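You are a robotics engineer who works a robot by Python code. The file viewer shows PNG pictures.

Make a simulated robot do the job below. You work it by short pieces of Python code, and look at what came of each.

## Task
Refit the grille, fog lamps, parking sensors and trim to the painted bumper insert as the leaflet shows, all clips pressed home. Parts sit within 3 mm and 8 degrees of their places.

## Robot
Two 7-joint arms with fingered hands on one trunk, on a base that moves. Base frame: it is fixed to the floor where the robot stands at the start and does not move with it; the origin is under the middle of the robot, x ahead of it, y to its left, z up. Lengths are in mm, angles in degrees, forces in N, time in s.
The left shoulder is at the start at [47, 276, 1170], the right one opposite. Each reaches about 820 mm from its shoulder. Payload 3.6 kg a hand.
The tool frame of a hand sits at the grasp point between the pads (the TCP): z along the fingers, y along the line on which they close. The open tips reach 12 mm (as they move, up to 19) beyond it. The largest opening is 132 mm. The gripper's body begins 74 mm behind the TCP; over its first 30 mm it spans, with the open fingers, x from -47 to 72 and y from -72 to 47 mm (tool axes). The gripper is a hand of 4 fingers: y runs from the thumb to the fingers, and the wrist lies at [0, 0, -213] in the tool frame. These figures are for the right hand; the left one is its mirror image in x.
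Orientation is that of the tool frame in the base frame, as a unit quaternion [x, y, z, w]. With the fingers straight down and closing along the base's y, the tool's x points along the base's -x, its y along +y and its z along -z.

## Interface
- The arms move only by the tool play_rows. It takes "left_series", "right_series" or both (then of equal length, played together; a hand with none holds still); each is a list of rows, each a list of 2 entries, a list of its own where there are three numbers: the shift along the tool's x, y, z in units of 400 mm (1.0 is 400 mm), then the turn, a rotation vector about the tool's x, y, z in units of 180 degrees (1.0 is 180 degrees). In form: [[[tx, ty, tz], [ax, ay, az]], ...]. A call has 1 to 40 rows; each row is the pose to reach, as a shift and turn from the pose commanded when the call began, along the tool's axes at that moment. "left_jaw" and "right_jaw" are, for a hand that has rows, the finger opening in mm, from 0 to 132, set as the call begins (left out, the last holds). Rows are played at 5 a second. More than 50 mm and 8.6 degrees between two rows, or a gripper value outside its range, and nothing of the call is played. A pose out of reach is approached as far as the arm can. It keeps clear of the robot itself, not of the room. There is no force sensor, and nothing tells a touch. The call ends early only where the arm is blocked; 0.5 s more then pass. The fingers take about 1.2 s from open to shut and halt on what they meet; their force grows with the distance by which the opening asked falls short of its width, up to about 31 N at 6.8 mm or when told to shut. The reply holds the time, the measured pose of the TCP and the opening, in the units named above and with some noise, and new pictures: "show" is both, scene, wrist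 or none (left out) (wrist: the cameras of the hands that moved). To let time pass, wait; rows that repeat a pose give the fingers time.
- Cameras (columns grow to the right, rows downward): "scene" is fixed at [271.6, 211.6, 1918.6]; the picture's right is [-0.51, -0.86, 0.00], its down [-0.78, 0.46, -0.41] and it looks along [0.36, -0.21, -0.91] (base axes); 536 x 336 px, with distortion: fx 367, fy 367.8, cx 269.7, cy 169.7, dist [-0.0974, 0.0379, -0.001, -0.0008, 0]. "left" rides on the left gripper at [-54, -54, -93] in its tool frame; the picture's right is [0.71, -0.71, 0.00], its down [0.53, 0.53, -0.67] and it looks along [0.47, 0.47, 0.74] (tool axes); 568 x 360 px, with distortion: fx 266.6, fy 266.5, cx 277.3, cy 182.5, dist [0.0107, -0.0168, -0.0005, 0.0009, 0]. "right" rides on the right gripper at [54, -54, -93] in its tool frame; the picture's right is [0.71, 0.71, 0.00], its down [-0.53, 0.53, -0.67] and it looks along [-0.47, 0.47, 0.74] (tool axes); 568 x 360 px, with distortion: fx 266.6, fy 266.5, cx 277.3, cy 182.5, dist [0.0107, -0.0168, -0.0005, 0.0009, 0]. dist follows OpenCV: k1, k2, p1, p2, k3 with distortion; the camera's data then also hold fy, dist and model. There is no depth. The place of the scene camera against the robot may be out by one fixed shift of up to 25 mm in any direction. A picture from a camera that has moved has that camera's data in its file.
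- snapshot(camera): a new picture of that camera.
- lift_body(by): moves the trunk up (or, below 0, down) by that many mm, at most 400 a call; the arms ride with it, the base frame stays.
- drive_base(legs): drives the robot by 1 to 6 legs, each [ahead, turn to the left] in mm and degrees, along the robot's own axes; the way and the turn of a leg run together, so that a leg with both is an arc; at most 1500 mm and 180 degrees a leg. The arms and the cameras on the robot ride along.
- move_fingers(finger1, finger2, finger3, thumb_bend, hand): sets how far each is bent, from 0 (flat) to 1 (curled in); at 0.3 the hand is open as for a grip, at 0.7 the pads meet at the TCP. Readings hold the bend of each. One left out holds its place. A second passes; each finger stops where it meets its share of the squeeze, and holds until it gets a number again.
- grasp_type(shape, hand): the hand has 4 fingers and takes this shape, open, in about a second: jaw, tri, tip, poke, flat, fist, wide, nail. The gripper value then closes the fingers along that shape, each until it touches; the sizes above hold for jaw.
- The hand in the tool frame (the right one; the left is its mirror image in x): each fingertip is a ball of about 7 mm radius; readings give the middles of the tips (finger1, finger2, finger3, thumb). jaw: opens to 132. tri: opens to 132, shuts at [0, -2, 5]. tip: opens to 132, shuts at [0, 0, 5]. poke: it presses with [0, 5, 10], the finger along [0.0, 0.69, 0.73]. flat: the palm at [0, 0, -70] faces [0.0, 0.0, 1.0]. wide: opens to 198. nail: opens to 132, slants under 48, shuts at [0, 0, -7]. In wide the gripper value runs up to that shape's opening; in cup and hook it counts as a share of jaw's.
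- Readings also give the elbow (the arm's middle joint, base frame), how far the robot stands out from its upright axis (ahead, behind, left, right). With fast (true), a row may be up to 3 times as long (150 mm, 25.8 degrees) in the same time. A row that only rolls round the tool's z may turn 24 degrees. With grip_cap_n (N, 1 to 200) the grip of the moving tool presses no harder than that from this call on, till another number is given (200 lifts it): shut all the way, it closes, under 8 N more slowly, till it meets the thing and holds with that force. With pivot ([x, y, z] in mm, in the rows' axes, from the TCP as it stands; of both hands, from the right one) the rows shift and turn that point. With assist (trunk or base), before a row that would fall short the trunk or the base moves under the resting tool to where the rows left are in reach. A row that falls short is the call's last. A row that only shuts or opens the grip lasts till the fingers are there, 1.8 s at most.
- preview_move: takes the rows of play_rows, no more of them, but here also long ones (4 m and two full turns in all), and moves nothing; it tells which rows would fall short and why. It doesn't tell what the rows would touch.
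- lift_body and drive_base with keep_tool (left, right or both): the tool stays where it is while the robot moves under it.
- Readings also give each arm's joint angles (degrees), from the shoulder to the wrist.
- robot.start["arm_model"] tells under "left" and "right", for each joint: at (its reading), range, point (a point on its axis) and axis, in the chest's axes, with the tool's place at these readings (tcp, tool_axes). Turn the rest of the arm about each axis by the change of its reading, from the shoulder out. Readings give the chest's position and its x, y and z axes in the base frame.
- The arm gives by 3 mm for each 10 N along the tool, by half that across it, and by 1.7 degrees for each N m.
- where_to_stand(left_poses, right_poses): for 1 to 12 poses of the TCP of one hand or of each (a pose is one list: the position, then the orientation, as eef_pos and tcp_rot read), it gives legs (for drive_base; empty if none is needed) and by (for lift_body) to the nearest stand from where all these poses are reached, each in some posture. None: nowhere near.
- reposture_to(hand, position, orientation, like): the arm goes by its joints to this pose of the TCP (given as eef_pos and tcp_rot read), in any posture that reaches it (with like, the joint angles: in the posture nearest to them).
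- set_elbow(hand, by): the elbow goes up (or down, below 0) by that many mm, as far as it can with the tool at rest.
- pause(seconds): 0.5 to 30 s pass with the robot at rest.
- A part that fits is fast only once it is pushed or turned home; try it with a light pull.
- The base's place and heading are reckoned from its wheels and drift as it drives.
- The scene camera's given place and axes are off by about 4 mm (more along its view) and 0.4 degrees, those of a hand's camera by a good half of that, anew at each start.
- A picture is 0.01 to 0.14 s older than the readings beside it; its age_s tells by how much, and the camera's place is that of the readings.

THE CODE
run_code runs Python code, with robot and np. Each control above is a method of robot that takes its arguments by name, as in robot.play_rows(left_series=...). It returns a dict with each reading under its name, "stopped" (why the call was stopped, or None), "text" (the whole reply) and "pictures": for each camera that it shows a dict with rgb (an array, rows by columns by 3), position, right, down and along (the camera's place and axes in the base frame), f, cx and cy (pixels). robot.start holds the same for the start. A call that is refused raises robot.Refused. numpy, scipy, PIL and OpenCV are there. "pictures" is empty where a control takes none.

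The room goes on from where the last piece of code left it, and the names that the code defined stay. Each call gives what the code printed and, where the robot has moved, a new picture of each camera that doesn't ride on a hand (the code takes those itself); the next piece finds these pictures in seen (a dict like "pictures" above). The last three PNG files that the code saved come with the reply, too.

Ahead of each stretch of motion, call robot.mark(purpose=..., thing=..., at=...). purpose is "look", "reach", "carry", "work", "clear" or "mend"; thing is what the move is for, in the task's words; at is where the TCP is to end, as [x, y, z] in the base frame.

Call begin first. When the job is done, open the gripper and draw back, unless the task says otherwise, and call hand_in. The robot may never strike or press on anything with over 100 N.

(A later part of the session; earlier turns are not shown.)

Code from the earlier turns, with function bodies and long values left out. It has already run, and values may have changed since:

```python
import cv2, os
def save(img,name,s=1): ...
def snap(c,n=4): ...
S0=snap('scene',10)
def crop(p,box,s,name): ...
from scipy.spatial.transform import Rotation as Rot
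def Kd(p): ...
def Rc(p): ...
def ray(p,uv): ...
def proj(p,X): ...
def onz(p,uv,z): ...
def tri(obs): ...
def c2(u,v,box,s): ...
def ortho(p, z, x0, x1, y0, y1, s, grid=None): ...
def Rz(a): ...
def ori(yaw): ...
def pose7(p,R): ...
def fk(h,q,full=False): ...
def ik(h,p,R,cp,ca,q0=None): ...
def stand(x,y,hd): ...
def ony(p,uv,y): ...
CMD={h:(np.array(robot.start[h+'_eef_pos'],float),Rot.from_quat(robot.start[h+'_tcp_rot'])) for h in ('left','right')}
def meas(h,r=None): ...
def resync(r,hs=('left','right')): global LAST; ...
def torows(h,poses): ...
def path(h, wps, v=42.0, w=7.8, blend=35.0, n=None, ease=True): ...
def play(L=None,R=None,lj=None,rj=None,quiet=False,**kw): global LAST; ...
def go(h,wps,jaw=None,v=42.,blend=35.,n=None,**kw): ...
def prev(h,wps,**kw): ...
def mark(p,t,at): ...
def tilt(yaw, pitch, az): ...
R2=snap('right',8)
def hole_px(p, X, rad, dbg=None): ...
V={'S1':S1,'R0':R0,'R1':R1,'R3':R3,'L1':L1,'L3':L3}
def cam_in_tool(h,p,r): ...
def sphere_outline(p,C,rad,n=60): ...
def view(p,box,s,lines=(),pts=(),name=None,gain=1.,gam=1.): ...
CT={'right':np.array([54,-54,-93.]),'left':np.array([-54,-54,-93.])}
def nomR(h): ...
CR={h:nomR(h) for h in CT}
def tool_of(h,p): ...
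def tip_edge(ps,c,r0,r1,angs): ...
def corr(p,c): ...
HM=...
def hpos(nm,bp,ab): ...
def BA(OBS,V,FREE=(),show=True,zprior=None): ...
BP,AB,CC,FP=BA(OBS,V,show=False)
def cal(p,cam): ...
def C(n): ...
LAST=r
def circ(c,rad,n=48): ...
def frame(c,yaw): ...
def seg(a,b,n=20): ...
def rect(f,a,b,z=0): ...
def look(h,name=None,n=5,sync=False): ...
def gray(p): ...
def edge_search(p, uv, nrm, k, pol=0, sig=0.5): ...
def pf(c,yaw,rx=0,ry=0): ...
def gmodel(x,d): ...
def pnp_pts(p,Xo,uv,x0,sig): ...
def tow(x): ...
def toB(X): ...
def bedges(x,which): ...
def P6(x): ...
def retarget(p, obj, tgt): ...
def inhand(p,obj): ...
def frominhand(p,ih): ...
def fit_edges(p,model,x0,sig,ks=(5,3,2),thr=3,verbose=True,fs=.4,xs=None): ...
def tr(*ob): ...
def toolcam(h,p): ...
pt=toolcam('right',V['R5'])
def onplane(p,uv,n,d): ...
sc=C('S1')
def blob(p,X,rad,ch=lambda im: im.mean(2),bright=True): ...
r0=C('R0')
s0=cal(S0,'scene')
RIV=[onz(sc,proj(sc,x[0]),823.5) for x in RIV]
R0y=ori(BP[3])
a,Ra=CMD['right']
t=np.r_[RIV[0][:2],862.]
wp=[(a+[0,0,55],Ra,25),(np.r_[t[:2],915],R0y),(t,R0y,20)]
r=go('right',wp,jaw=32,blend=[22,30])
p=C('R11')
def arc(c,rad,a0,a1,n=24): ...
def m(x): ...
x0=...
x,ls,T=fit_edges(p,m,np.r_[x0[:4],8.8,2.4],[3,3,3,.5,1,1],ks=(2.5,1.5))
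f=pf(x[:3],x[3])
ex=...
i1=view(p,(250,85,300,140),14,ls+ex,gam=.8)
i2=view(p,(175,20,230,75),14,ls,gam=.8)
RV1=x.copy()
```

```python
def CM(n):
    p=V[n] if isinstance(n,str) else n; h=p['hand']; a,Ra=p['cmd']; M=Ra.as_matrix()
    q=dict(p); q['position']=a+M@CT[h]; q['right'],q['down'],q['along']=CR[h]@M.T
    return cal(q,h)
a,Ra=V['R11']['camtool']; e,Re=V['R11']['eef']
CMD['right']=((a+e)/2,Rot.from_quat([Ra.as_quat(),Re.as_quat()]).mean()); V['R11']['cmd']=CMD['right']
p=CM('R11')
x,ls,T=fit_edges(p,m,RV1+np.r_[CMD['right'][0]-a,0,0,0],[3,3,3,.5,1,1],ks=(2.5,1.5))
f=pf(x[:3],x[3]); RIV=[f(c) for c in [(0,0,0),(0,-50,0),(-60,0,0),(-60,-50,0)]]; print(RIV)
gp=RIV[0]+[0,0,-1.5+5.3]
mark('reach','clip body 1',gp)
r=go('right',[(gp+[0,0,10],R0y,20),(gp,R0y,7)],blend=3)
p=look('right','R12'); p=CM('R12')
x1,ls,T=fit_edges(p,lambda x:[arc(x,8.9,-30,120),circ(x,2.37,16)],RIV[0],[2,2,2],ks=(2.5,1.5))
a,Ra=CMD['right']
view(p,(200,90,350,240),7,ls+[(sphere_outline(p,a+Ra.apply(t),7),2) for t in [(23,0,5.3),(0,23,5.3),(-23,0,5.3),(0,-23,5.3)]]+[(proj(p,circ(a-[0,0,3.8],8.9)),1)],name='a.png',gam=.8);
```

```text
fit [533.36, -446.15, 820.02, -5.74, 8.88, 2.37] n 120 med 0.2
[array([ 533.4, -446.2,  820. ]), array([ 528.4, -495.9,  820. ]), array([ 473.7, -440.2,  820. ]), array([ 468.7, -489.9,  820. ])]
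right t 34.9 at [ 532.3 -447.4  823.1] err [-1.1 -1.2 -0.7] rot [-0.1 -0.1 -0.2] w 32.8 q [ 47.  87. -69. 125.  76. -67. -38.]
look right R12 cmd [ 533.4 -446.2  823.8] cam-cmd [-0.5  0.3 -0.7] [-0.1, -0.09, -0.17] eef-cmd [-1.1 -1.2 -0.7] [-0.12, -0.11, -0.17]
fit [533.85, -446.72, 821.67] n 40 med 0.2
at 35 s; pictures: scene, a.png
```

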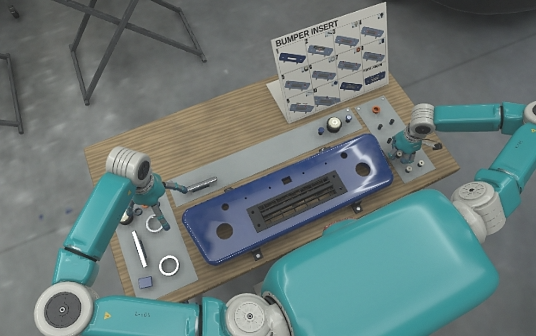

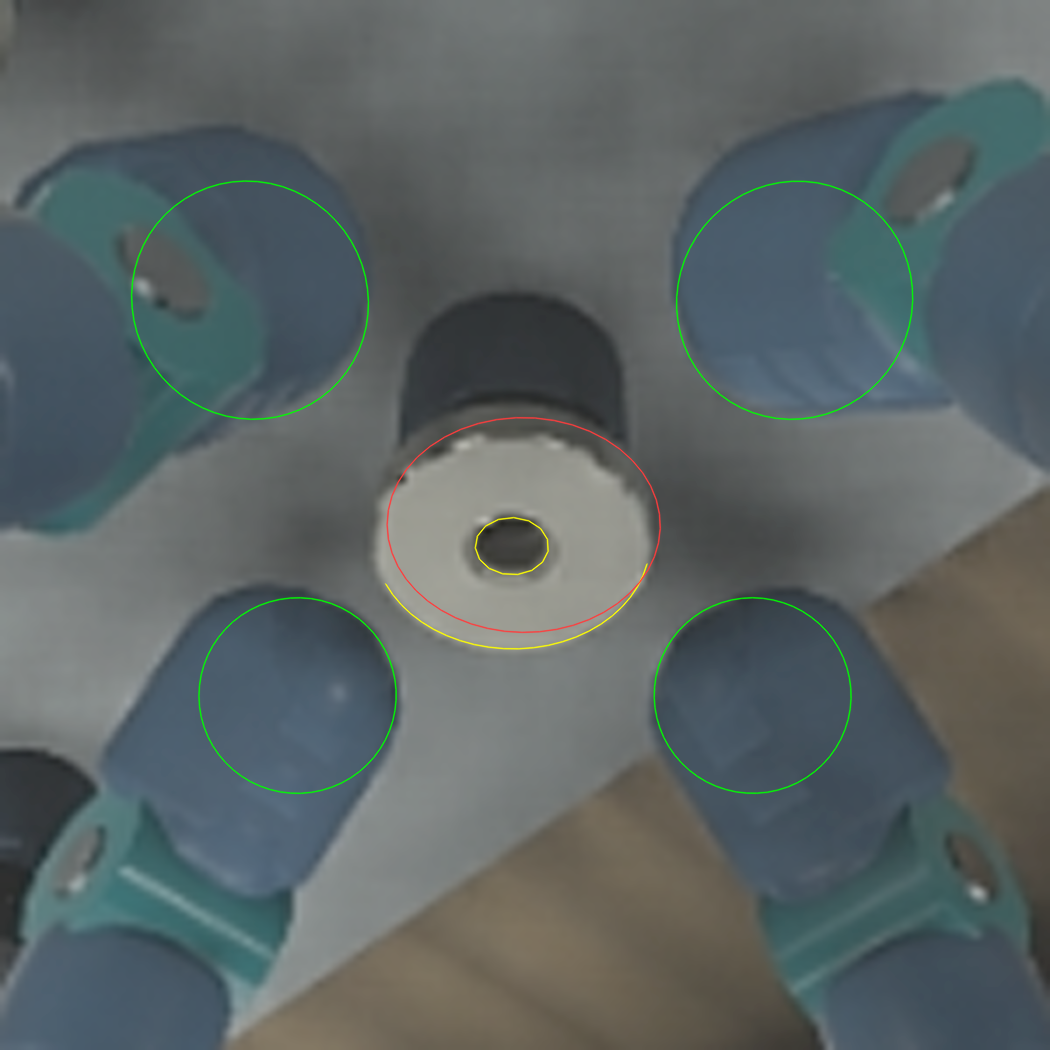

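```python
p=CM('R12')
x,ls,T=fit_edges(p,m,np.r_[x1,-5.74,8.88,2.37],[3,3,3,.2,.05,.1],ks=(2.5,1.5))
gp=np.r_[(x[:2]+x1[:2])/2,(x[2]+x1[2])/2+3.6]; print(gp)
r=play(R=[(gp,R0y)],rj=0,grip_cap_n=10)
print(r['right_fingertips'],r['right_bend'])
p=look('right','R13'); p=CM('R13')
x1,ls,T=fit_edges(p,lambda x:[arc(x,8.9,25,55,8),circ(x,2.37,16)],gp-[0,0,3.6],[2,2,.5],ks=(2.5,1.5))
a,Ra=CMD['right']
view(p,(200,90,350,240),7,ls+[(sphere_outline(p,a+Ra.apply(t),7),2) for t in r['right_fingertips']]+[(proj(p,circ(a-[0,0,3.8],8.9)),1)],name='a.png',gam=.8);
```

```text
fit [533.95, -446.69, 821.4, -5.68, 8.89, 2.37] n 120 med 0.3
[ 533.9 -446.7  825.1]
right t 35.6 at [ 532.7 -447.1  824.3] err [-1.2 -0.4 -0.8] rot [-0.1 -0.1 -0.2] w 18.5 q [ 47.  88. -69. 125.  76. -67. -38.]
[[14.8, -0.6, 6.4], [-0.2, 17.7, 5.5], [-15.5, 0.0, 5.6], [-0.4, -15.2, 6.1]] [0.65, 0.64, 0.64, 0.64]
look right R13 cmd [ 533.9 -446.7  825.1] cam-cmd [-0.3 -0.3 -1.2] [-0.16, -0.11, -0.1] eef-cmd [-1.2 -0.4 -0.8] [-0.12, -0.11, -0.17]
fit [534.51, -446.41, 821.62] n 24 med 0.21
at 36 s; pictures: scene, a.png
```

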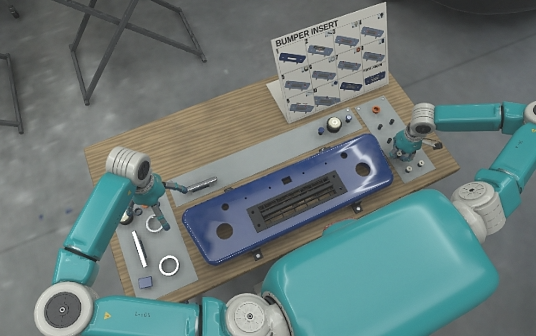

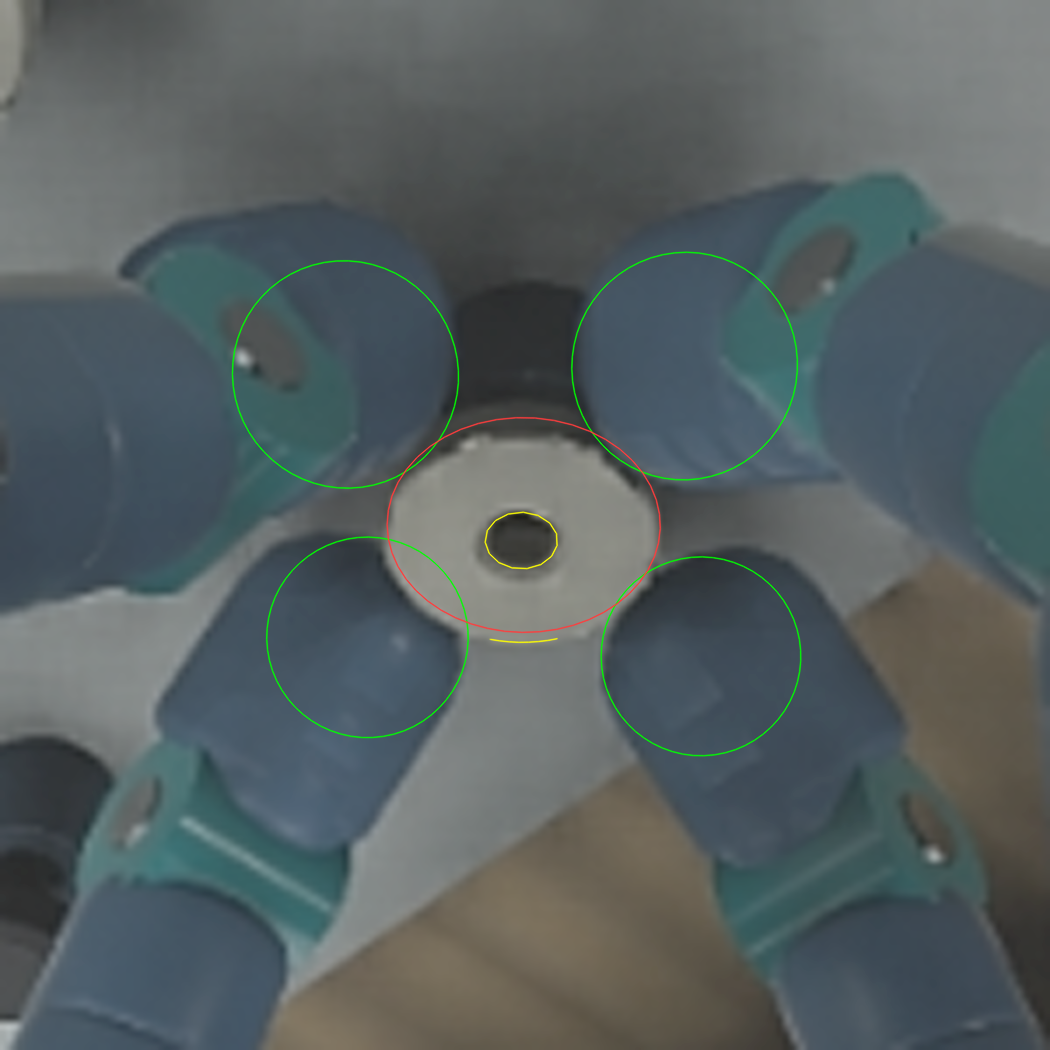

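```python
H={k:hpos(k,BP,AB) for k in HM}
def carry(h,t,Rt,zs,up=24,vup=10,jaw=None,**kw):
    a,Ra=CMD[h]; t=np.array(t,float)
    wp=[(a+[0,0,up],Ra,vup),(np.r_[a[:2],max(zs,a[2]+up+8)],Ra,35),(np.r_[t[:2],max(zs,t[2]+8)],Rt),(t,Rt,14)]
    return go(h,wp,blend=[4,30,min(25,max(zs-t[2],8))],jaw=jaw,**kw)
t=np.r_[H['rRF'][:2],905.]
mark('carry','clip body 1',np.r_[t[:2],876])
r=carry('right',t,R0y,922)
print(r['right_fingertips'],r['right_bend'])
p=look('right','R14'); p=CM('R14')
a,Ra=CMD['right']
view(p,(130,20,430,240),5,[proj(p,circ(H[k]+[0,0,4],4.5)) for k in('rRF','rRN')]+[(proj(p,circ(a-[0,0,3.6],8.9)),1)],name='a.png',gam=.7);
```

```text
right t 38.7 at [ 569.1 -193.2  906.1] err [ 0.8 -1.7  1.1] rot [ 0.2 -0.2  0.1] w 12.7 q [ 73.  46. -70. 125.  82. -90.   3.]
[[10.9, -0.1, 5.6], [-0.4, 15.4, 5.4], [-13.5, 0.9, 5.7], [0.1, -11.1, 4.3]] [0.67, 0.66, 0.65, 0.66]
look right R14 cmd [ 568.3 -191.5  905. ] cam-cmd [ 1.1 -0.7  1.6] [0.25, -0.23, -0.05] eef-cmd [ 0.8 -1.7  1.1] [0.22, -0.24, 0.06]
at 39 s; pictures: scene, a.png
```

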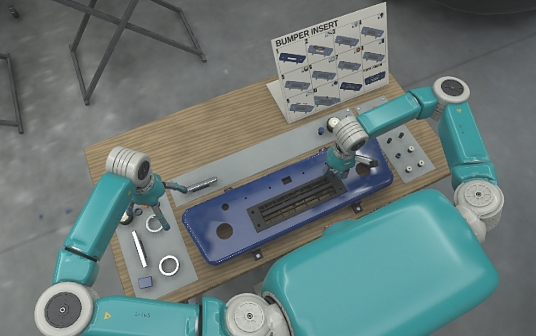

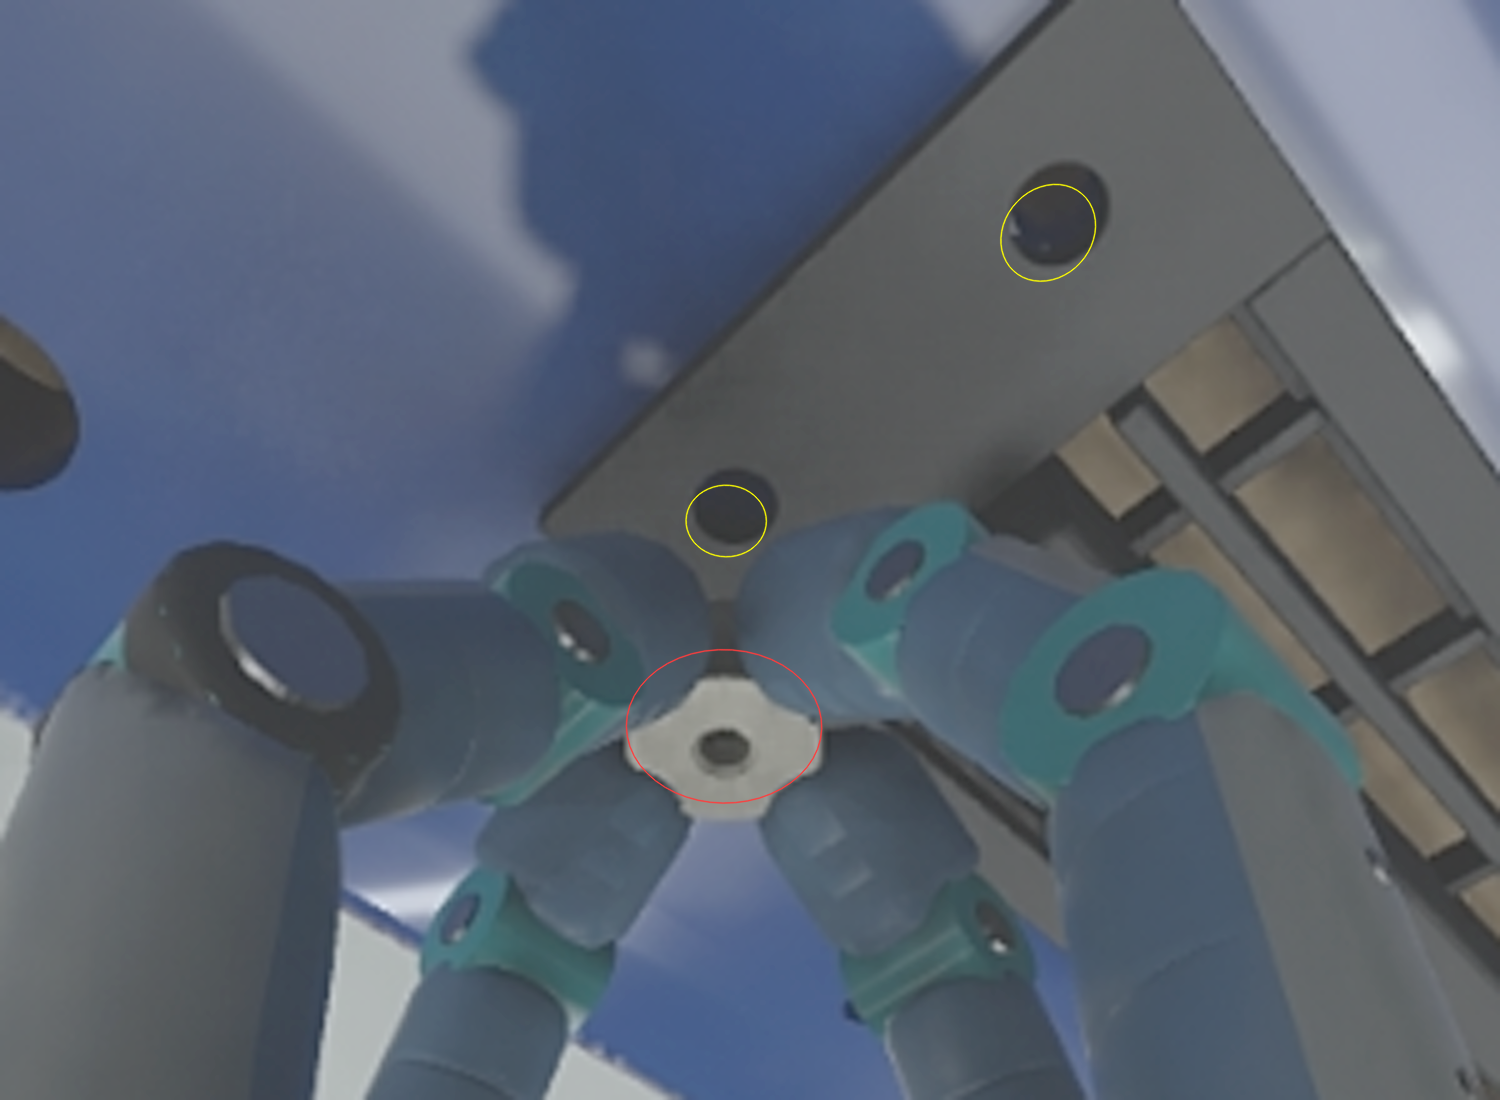

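```python
def flange_fit(p,side,x0=None,extra=True,show=None):
    s=side
    def m(x):
        f=pf(x[:3],x[3],x[4],x[5])
        L=[f(circ((a,s*138,0),x[6],24)) for a in HOLES_FREE[s]]
        if s<0: L+=[f(seg((-38,-152,0),(30,-152,0),25)),f(seg((-40,-148,0),(-40,-85,0),25)),f(seg((-28,-117.6,0),(-19,-117.6,0),8))]
        return L
    x0=np.r_[BP[:3]+[0,0,4],BP[3],0,0,4.7] if x0 is None else x0
    return fit_edges(p,m,x0,[3,3,3,.4,.3,.3,.3],ks=(6,4,2,1.5))
HOLES_FREE={-1:[22,-22],1:[22,-22]}
p=CM('R14')
xf,ls,T=flange_fit(p,-1)
hole=pf(xf[:3],*xf[3:6])((22,-138,0)); print('hole',hole,H['rRF'])
a,Ra=CMD['right']
xh,l2,T=fit_edges(p,lambda x:[circ(x,2.37,16),arc(x,8.9,28,50,8)],a+Ra.apply([-1.5,1.8,3.5]),[2,2,.3],ks=(2.5,1.5))
print('head-tcp',xh-a)
st=[(proj(p,arc(xh-[0,0,L],3.8,200,240,6)),k+1) for k,L in enumerate((15,17,19))]
view(p,(220,30,380,200),7,ls+l2+st,name='a.png',gam=.6);
```

```text
fit [558.27, -52.03, 862.86, -5.63, -0.05, -0.06, 4.77] n 106 med 0.1
hole [ 566.6 -191.5  863. ] [ 568.3 -191.5  859.9]
fit [569.89, -190.17, 901.5] n 24 med 0.17
head-tcp [ 1.6  1.3 -3.5]
at 39 s; pictures: a.png
```

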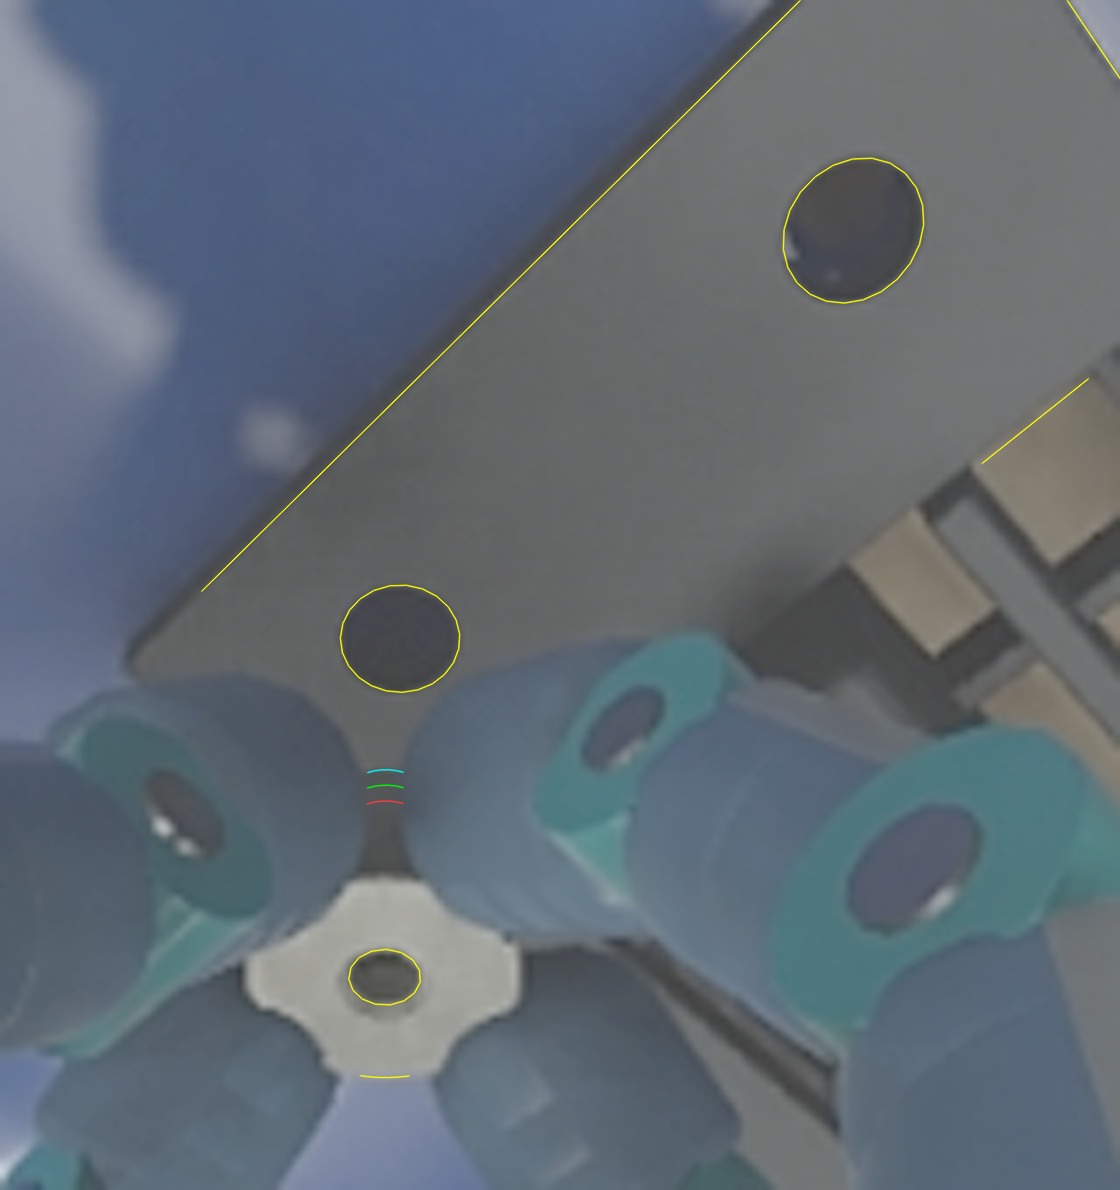

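```python
off=xh-a
t=np.r_[hole[:2]-off[:2],hole[2]+13.8]
mark('carry','clip body 1',t)
r=go('right',[(np.r_[t[:2],hole[2]+29],R0y,7),(t,R0y,4)],blend=2)
print(r['right_fingertips'])
p=look('right','R15'); p=CM('R15')
xf2,ls,T=flange_fit(p,-1,xf)
a,Ra=CMD['right']
xh2,l2,T=fit_edges(p,lambda x:[circ(x,2.37,16),arc(x,8.9,28,50,8)],a+off,[2,2,.3],ks=(2.5,1.5))
print('head-tcp',xh2-a,'head-hole',xh2-pf(xf2[:3],*xf2[3:6])((22,-138,0)))
view(p,(200,40,400,210),6,ls+l2,name='a.png',gam=.6);
```

```text
right t 40.5 at [ 567.2 -193.4  875.7] err [ 2.1 -0.5 -1.1] rot [ 0.3 -0.2  0.1] w 12.4 q [ 70.  46. -73. 124.  77. -88.   2.]
[[5.6, -0.5, 3.2], [0.2, 9.1, 1.6], [-9.3, 0.1, 4.0], [-0.1, -8.4, 1.8]]
look right R15 cmd [ 565.1 -192.9  876.8] cam-cmd [0.9 0.9 0.5] [0.25, -0.07, -0.16] eef-cmd [ 2.1 -0.5 -1.1] [0.33, -0.25, 0.06]
fit [557.72, -52.34, 863.39, -5.6, -0.13, -0.03, 4.81] n 84 med 0.13
fit [565.63, -191.61, 873.28] n 18 med 0.61
head-tcp [ 0.6  1.3 -3.5] head-hole [-0.5  0.2  9.6]
at 41 s; pictures: scene, a.png
```

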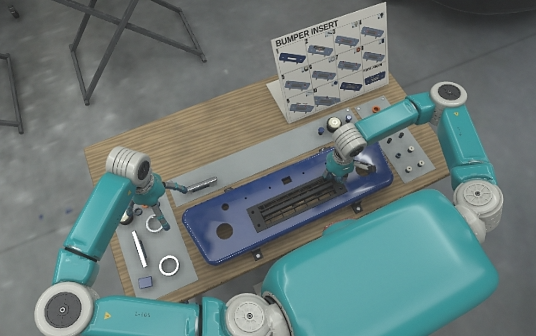

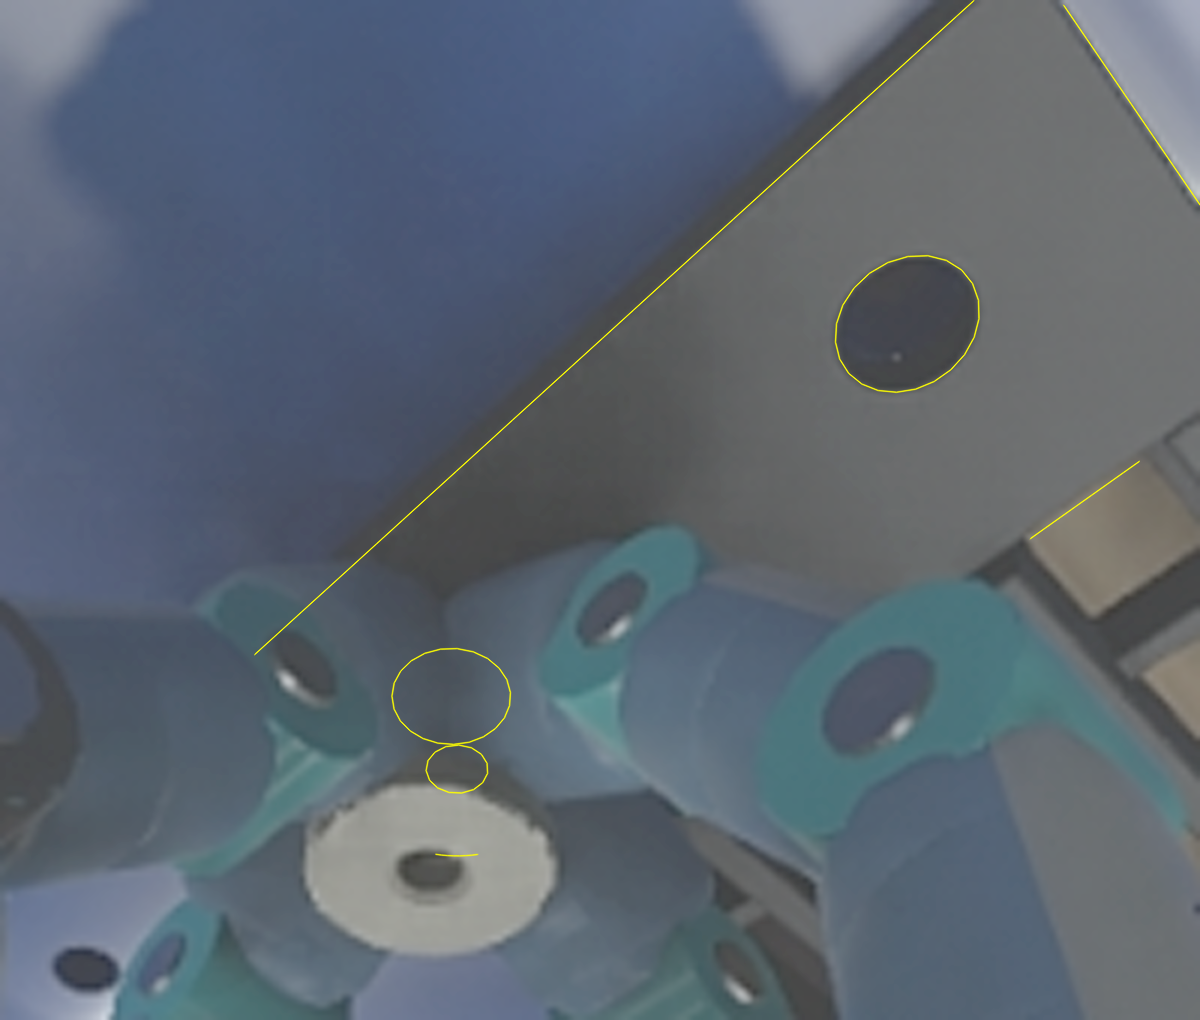

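```python
def head_model(x,rad=8.88,arcs=((-60,140),),bore=True):
    f=pf(x[:3],0,x[3],x[4]); L=[f(arc((0,0,0),rad,a,b,max(6,int((b-a)/6)))) for a,b in arcs]
    if bore: L.append(f(arc((0,0,-.5),2.37,-180,180,20)))
    return L
p=CM('R15'); a,Ra=CMD['right']
x0=np.r_[onz(p,c2(430,868,(200,40),6),a[2]+8.5),0,0]
xh2,l2,T=fit_edges(p,lambda x:head_model(x),x0,[4,4,4,5,5],ks=(2.5,1.5))
print('head-tcp',xh2[:3]-a,'hole-tcp',pf(xf2[:3],*xf2[3:6])((22,-138,0))-a)
i1=view(p,(245,160,300,215),12,l2,gam=.8)
p=CM('R14'); a=V['R14']['cmd'][0]
x3,l2,T=fit_edges(p,lambda x:head_model(x,arcs=((-62,-42),(30,50),(120,140))),np.r_[xh,0,0],[4,4,4,2,2],ks=(2,1.5))
print('R14 head-tcp',x3[:3]-a); i2=view(p,(247,142,302,197),12,l2,gam=.8)
p=CM('R12'); a=V['R12']['cmd'][0]
x3,l2,T=fit_edges(p,lambda x:head_model(x),np.r_[533.9,-446.7,821.5,0,0],[4,4,4,2,2],ks=(2,1.5))
print('R12 head-tcp',x3[:3]-a,x3)
p=CM('R13'); a=V['R13']['cmd'][0]
x3,l3,T=fit_edges(p,lambda x:head_model(x,arcs=((-62,-42),(30,50),(120,140))),np.r_[533.9,-446.7,821.5,0,0],[4,4,4,2,2],ks=(2,1.5))
print('R13 head-tcp',x3[:3]-a,x3)
save(np.hstack([i1,i2]),'a.png')
```

```text
fit [567.26, -192.75, 884.6, -2.56, 3.47] n 53 med 0.09
head-tcp [2.2 0.1 7.8] hole-tcp [  1.1   1.  -13.1]
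fit [569.74, -190.36, 902.12, -0.45, 0.8] n 38 med 0.16
R14 head-tcp [ 1.4  1.1 -2.9]
fit [533.95, -446.64, 821.73, -0.21, -0.12] n 53 med 0.1
R12 head-tcp [ 0.6 -0.5 -2.1] [ 533.9 -446.6  821.7   -0.2   -0.1]
fit [534.83, -446.14, 821.47, -0.26, 0.23] n 38 med 0.12
R13 head-tcp [ 0.9  0.6 -3.7] [ 534.8 -446.1  821.5   -0.3    0.2]
at 41 s; pictures: a.png
```

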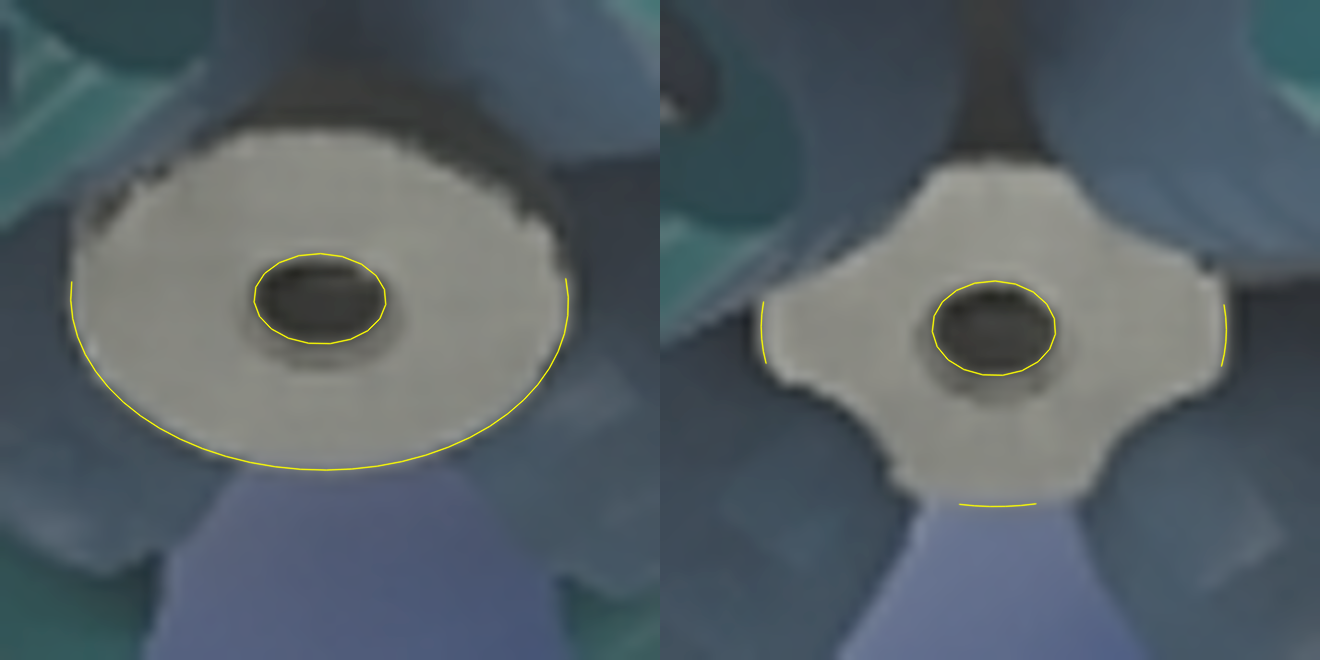

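```python
a,Ra=CMD['right']
b=a+[0.0,1.6,-2.8]
mark('mend','clip body 1',b)
r=play(R=[(a+[0,1.6,0],Ra),(a+[0,1.6,-1.4],Ra),(b,Ra)])
print(r['right_fingertips'])
p=look('right','R16'); p=CM('R16')
xf3,ls,T=flange_fit(p,-1,xf2)
xh3,l2,T=fit_edges(p,lambda x:head_model(x),xh2+[0,1.6,-2.8,0,0],[4,4,4,5,5],ks=(4,2.5,1.5))
hole=pf(xf3[:3],*xf3[3:6])((22,-138,0))
print('head-tcp',xh3[:3]-b,'tip-hole',pf(xh3[:3],0,*xh3[3:])((0,0,-19.3))-hole,'hole-tcp',hole-b)
view(p,(200,40,400,220),5,ls+l2,name='a.png',gam=.6);
```

```text
right t 41.3 at [ 565.8 -191.5  875.6] err [ 0.7 -0.2  1.6] rot [ 0.3 -0.4  0.1] w 12.4 q [ 70.  45. -73. 124.  77. -88.   2.]
[[5.6, -0.5, 3.2], [0.2, 9.1, 1.6], [-9.3, 0.1, 4.0], [-0.1, -8.4, 1.8]]
look right R16 cmd [ 565.1 -191.3  874. ] cam-cmd [2.1 0.  1.7] [0.37, -0.36, -0.11] eef-cmd [ 0.7 -0.2  1.6] [0.33, -0.36, 0.06]
fit [557.7, -51.62, 861.62, -5.59, -0.17, -0.06, 4.8] n 88 med 0.11
fit [567.07, -191.22, 882.08, -2.86, 4.3] n 53 med 0.1
head-tcp [2.  0.  8.1] tip-hole [-0.5 -1.1  0.8] hole-tcp [  1.1   0.2 -12. ]
at 41 s; pictures: scene, a.png
```

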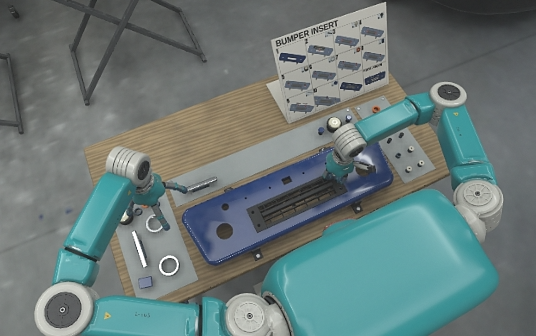

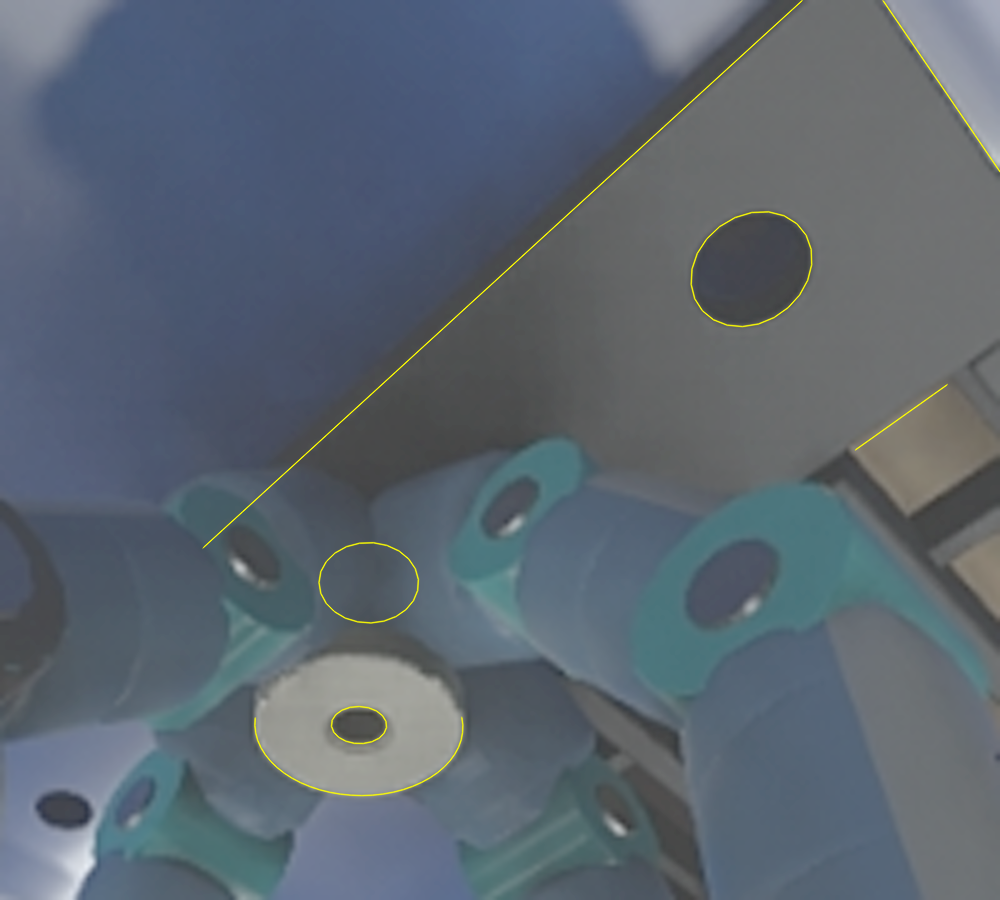

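```python
b2=b+[1.0,0.6,2.0]
mark('mend','clip body 1',b2)
r=play(R=[(b+[1,.6,.5],Ra),(b2,Ra)],rj=16)
print(r['right_fingertips'])
p=look('right','R17'); p=CM('R17')
xf4,ls,T=flange_fit(p,-1,xf3)
hole=pf(xf4[:3],*xf4[3:6])((22,-138,0)); print('hole-tcp',hole-b2)
view(p,(200,40,400,220),5,ls,name='a.png',gam=.6);
```

```text
right t 42.2 at [ 566.8 -192.1  877.1] err [ 0.7 -1.4  1.1] rot [ 0.3 -0.2  0.1] w 15.5 q [ 70.  45. -73. 124.  77. -88.   2.]
[[8.3, -0.1, 3.3], [-0.2, 9.4, 3.0], [-10.9, 0.1, 4.6], [0.3, -9.9, 3.3]]
look right R17 cmd [ 566.1 -190.7  876. ] cam-cmd [ 2.   0.1 -0. ] [0.27, -0.25, -0.09] eef-cmd [ 0.7 -1.4  1.1] [0.33, -0.25, 0.06]
fit [557.66, -52.0, 862.39, -5.6, -0.25, 0.02, 4.81] n 81 med 0.16
hole-tcp [  0.   -0.8 -13. ]
at 42 s; pictures: scene, a.png
```

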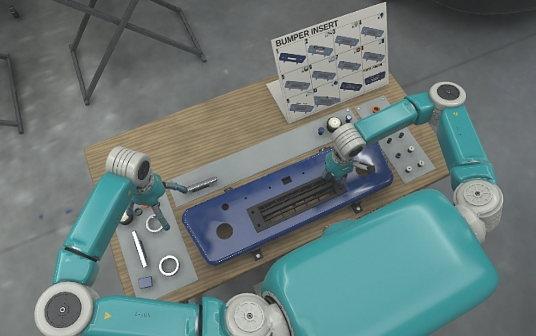

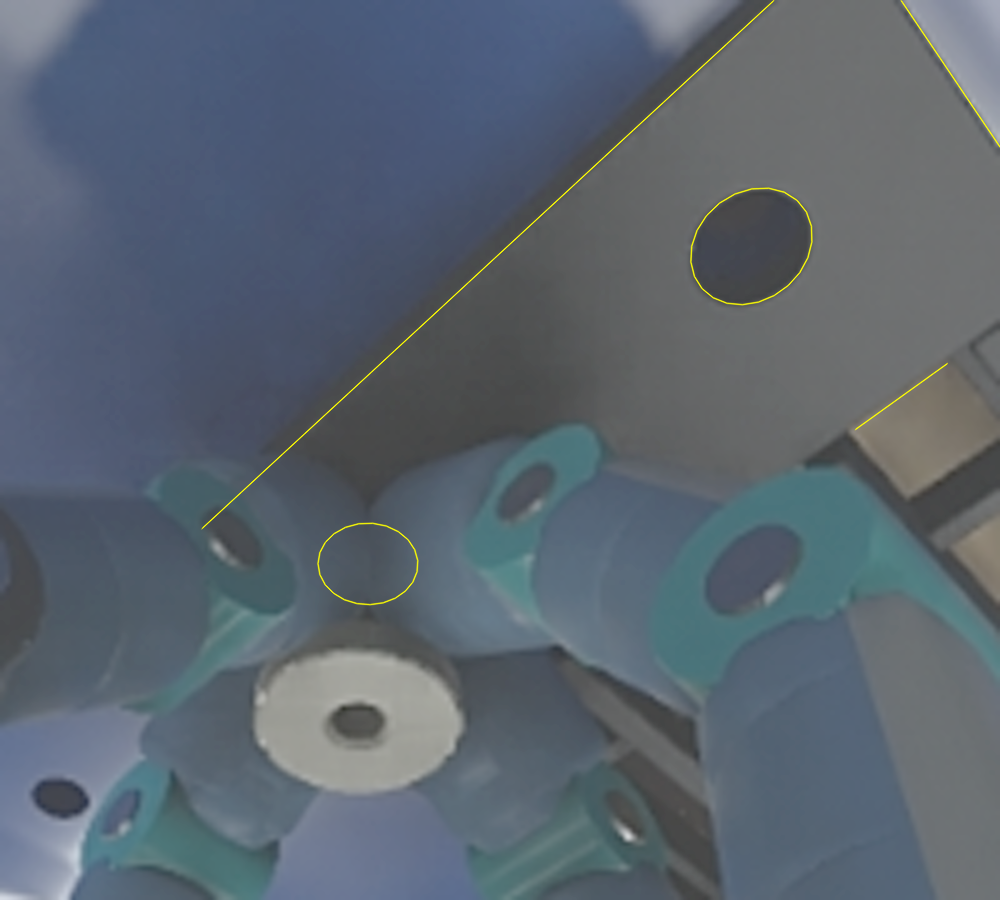

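```python
b3=b2+[0,-0.6,0.6]
r=play(R=[(b3,Ra)],rj=21)
print(r['right_fingertips'])
p=look('right','R18'); p=CM('R18')
xf4,ls,T=flange_fit(p,-1,xf4)
hole=pf(xf4[:3],*xf4[3:6])((22,-138,0)); print('hole-tcp',hole-b3)
view(p,(200,40,400,220),5,ls,name='a.png',gam=.6);
```

```text
right t 43.1 at [ 567.6 -192.4  877.5] err [ 1.5 -1.1  0.9] rot [ 0.3 -0.2  0.1] w 21.5 q [ 70.  45. -73. 124.  77. -88.   2.]
[[14.1, -0.3, 4.2], [-0.1, 15.5, 3.2], [-15.9, 0.4, 5.0], [0.7, -16.1, 4.2]]
look right R18 cmd [ 566.1 -191.3  876.6] cam-cmd [2.4 1.  0.7] [0.35, -0.26, -0.17] eef-cmd [ 1.5 -1.1  0.9] [0.33, -0.25, 0.06]
fit [557.54, -52.14, 862.5, -5.56, -0.29, 0.01, 4.81] n 90 med 0.09
hole-tcp [ -0.   -0.4 -13.4]
at 43 s; pictures: scene, a.png
```

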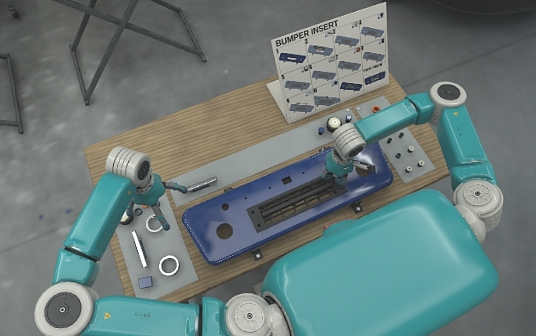

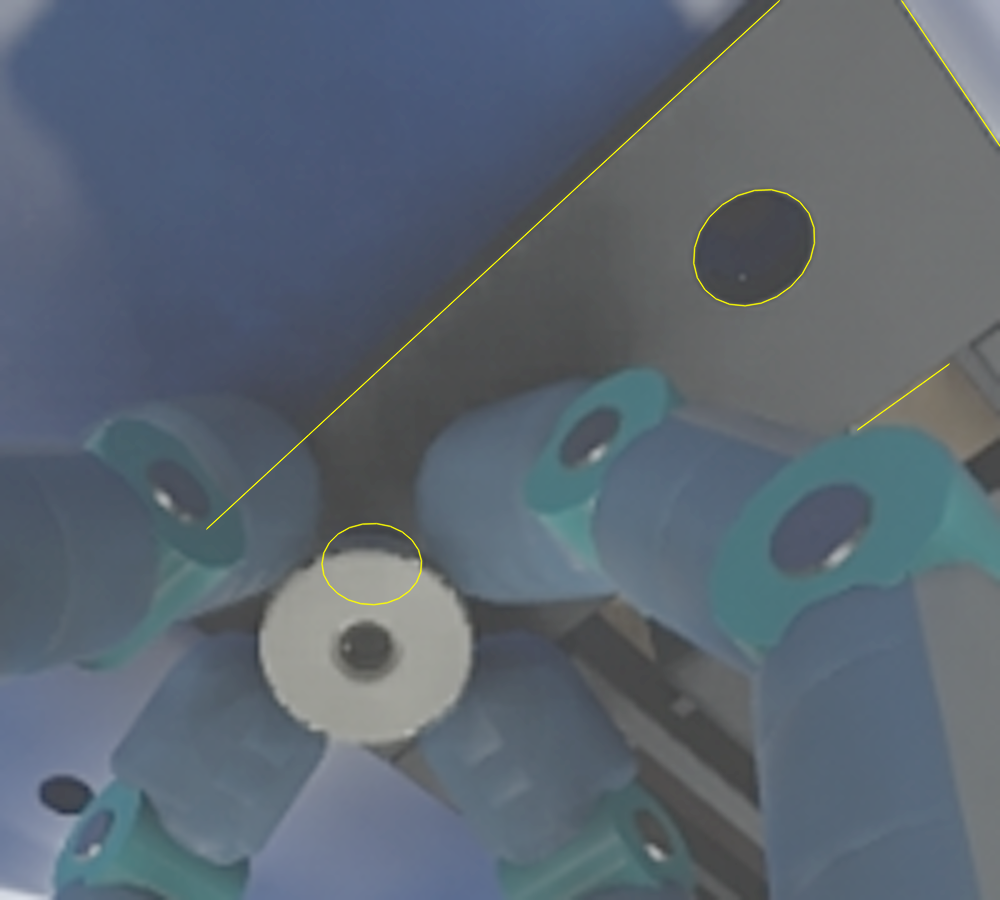

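```python
p=CM('R18')
x0=np.r_[onz(p,c2(366,646,(200,40),5),b3[2]+5),12,-14]
xh4,l2,T=fit_edges(p,lambda x:head_model(x,arcs=((-60,150),(205,245))),x0,[4,4,4,10,10],ks=(3,2.5,1.5))
f=pf(xh4[:3],0,*xh4[3:]); print('head-hole',xh4[:3]-hole,[f((0,0,-L))-hole for L in (17,19.3,21)])
i1=view(p,(243,135,303,200),12,l2+[proj(p,circ(hole,4.8))],gam=.5)
p=CM('R17')
xh5,l2,T=fit_edges(p,lambda x:head_model(x),xh3+[1,0,1.5,0,0],[4,4,4,10,10],ks=(3,2.5,1.5))
f=pf(xh5[:3],0,*xh5[3:]); print('R17 head-hole',xh5[:3]-hole,[f((0,0,-L))-hole for L in (17,19.3,21)])
i2=view(p,(243,145,303,210),12,l2,gam=.5)
save(np.hstack([i1,i2]),'a.png')
F={'rgb':np.ascontiguousarray(R2['rgb'][::-1,::-1])}
crop(F,(355,92,392,120),24,'b.png')
print(np.array(LAST['right_fingertips']))
```

```text
fit [563.01, -194.55, 881.33, 9.79, -11.09] n 61 med 0.15
head-hole [-3.1 -2.9 18.1] [array([ 0.2, -0. ,  1.7]), array([ 0.6,  0.4, -0.5]), array([ 0.9,  0.6, -2.2])]
fit [568.3, -190.57, 883.34, -2.69, 3.56] n 53 med 0.12
R17 head-hole [ 2.2  1.1 20.1] [array([1.2, 0.3, 3.2]), array([1. , 0.1, 0.9]), array([ 0.9,  0.1, -0.8])]
[[ 14.1  -0.3   4.2]
 [ -0.1  15.5   3.2]
 [-15.9   0.4   5. ]
 [  0.7 -16.1   4.2]]
at 43 s; pictures: a.png, b.png
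```

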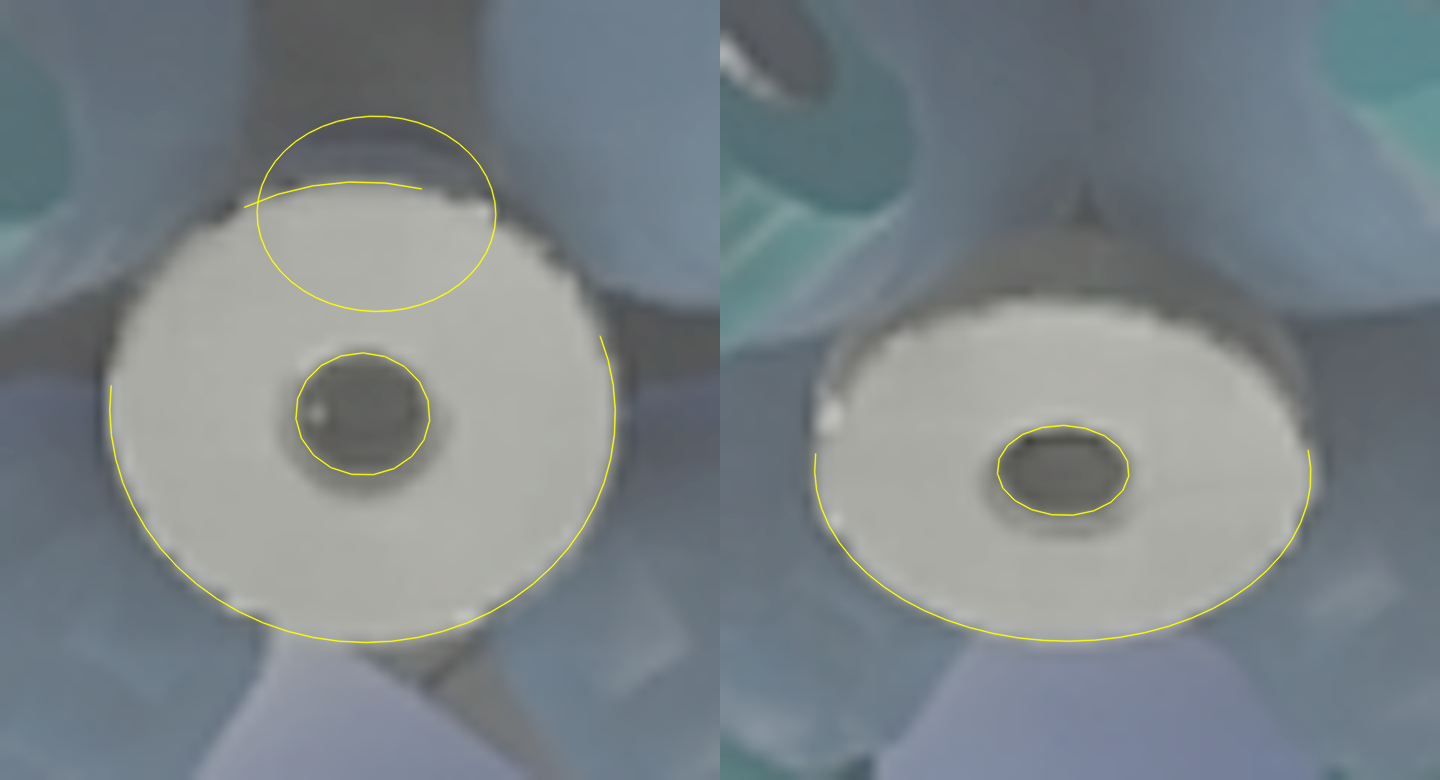

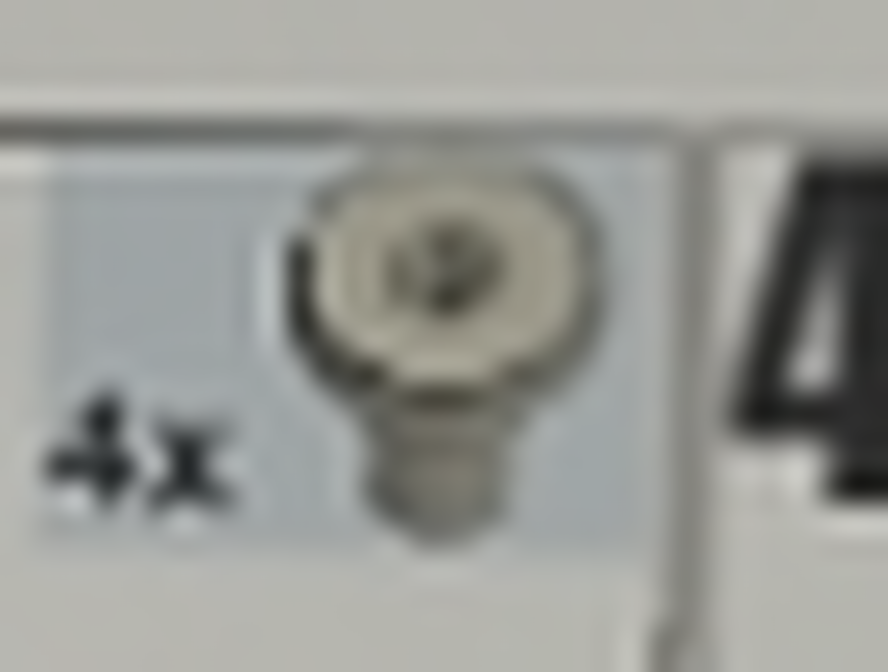

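```python
b4=b3+[2.2,2.1,0]
r=play(R=[((b3+b4)/2,Ra),(b4,Ra)])
p=look('right','R19'); p=CM('R19')
xf4,ls,T=flange_fit(p,-1,xf4)
hole=pf(xf4[:3],*xf4[3:6])((22,-138,0)); print('hole-tcp',hole-b4)
def find_head(p,box=(255,140,300,200)):
    im=p['rgb'][box[1]:box[3],box[0]:box[2]].astype(float); g=im[...,0]; mk=(g>.75*np.percentile(g,95)).astype(np.uint8)
    n,lb,st,ce=cv2.connectedComponentsWithStats(mk); i=1+st[1:,4].argmax()
    cs=cv2.findContours((lb==i).astype(np.uint8),0,1)[0][0]; e=cv2.fitEllipse(cv2.convexHull(cs)); return np.array(e[0])+box[:2],e[1]
uv,ax=find_head(p,(240,125,310,205)); print(uv,ax)
x0=np.r_[onz(p,uv,b4[2]+3),4,-4]
xh4,l2,T=fit_edges(p,lambda x:head_model(x,arcs=((-60,150),)),x0,[4,4,4,10,10],ks=(3,2.5,1.5))
f=pf(xh4[:3],0,*xh4[3:]); print('head-hole',xh4[:3]-hole,f((0,0,-19.3))-hole)
view(p,(200,40,400,220),5,ls+l2,name='a.png',gam=.6);
```

```text
right t 43.9 at [ 569.4 -189.9  877. ] err [ 1.1 -0.7  0.4] rot [ 0.3 -0.2  0.1] w 20.5 q [ 70.  45. -73. 124.  77. -89.   2.]
look right R19 cmd [ 568.3 -189.2  876.6] cam-cmd [ 1.7 -0.6 -0.1] [0.21, -0.29, -0.15] eef-cmd [ 1.1 -0.7  0.4] [0.33, -0.25, 0.06]
fit [558.46, -51.23, 861.65, -5.56, -0.35, 0.02, 4.78] n 101 med 0.13
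hole-tcp [ -1.3  -1.6 -14.1]
[273.8 168.5] (26.539037704467773, 38.937828063964844)
fit [568.12, -189.51, 876.09, -5.71, 5.53] n 55 med 0.1
head-hole [ 1.1  1.2 13.6] [-0.7 -0.7 -5.5]
at 44 s; pictures: scene, a.png
```

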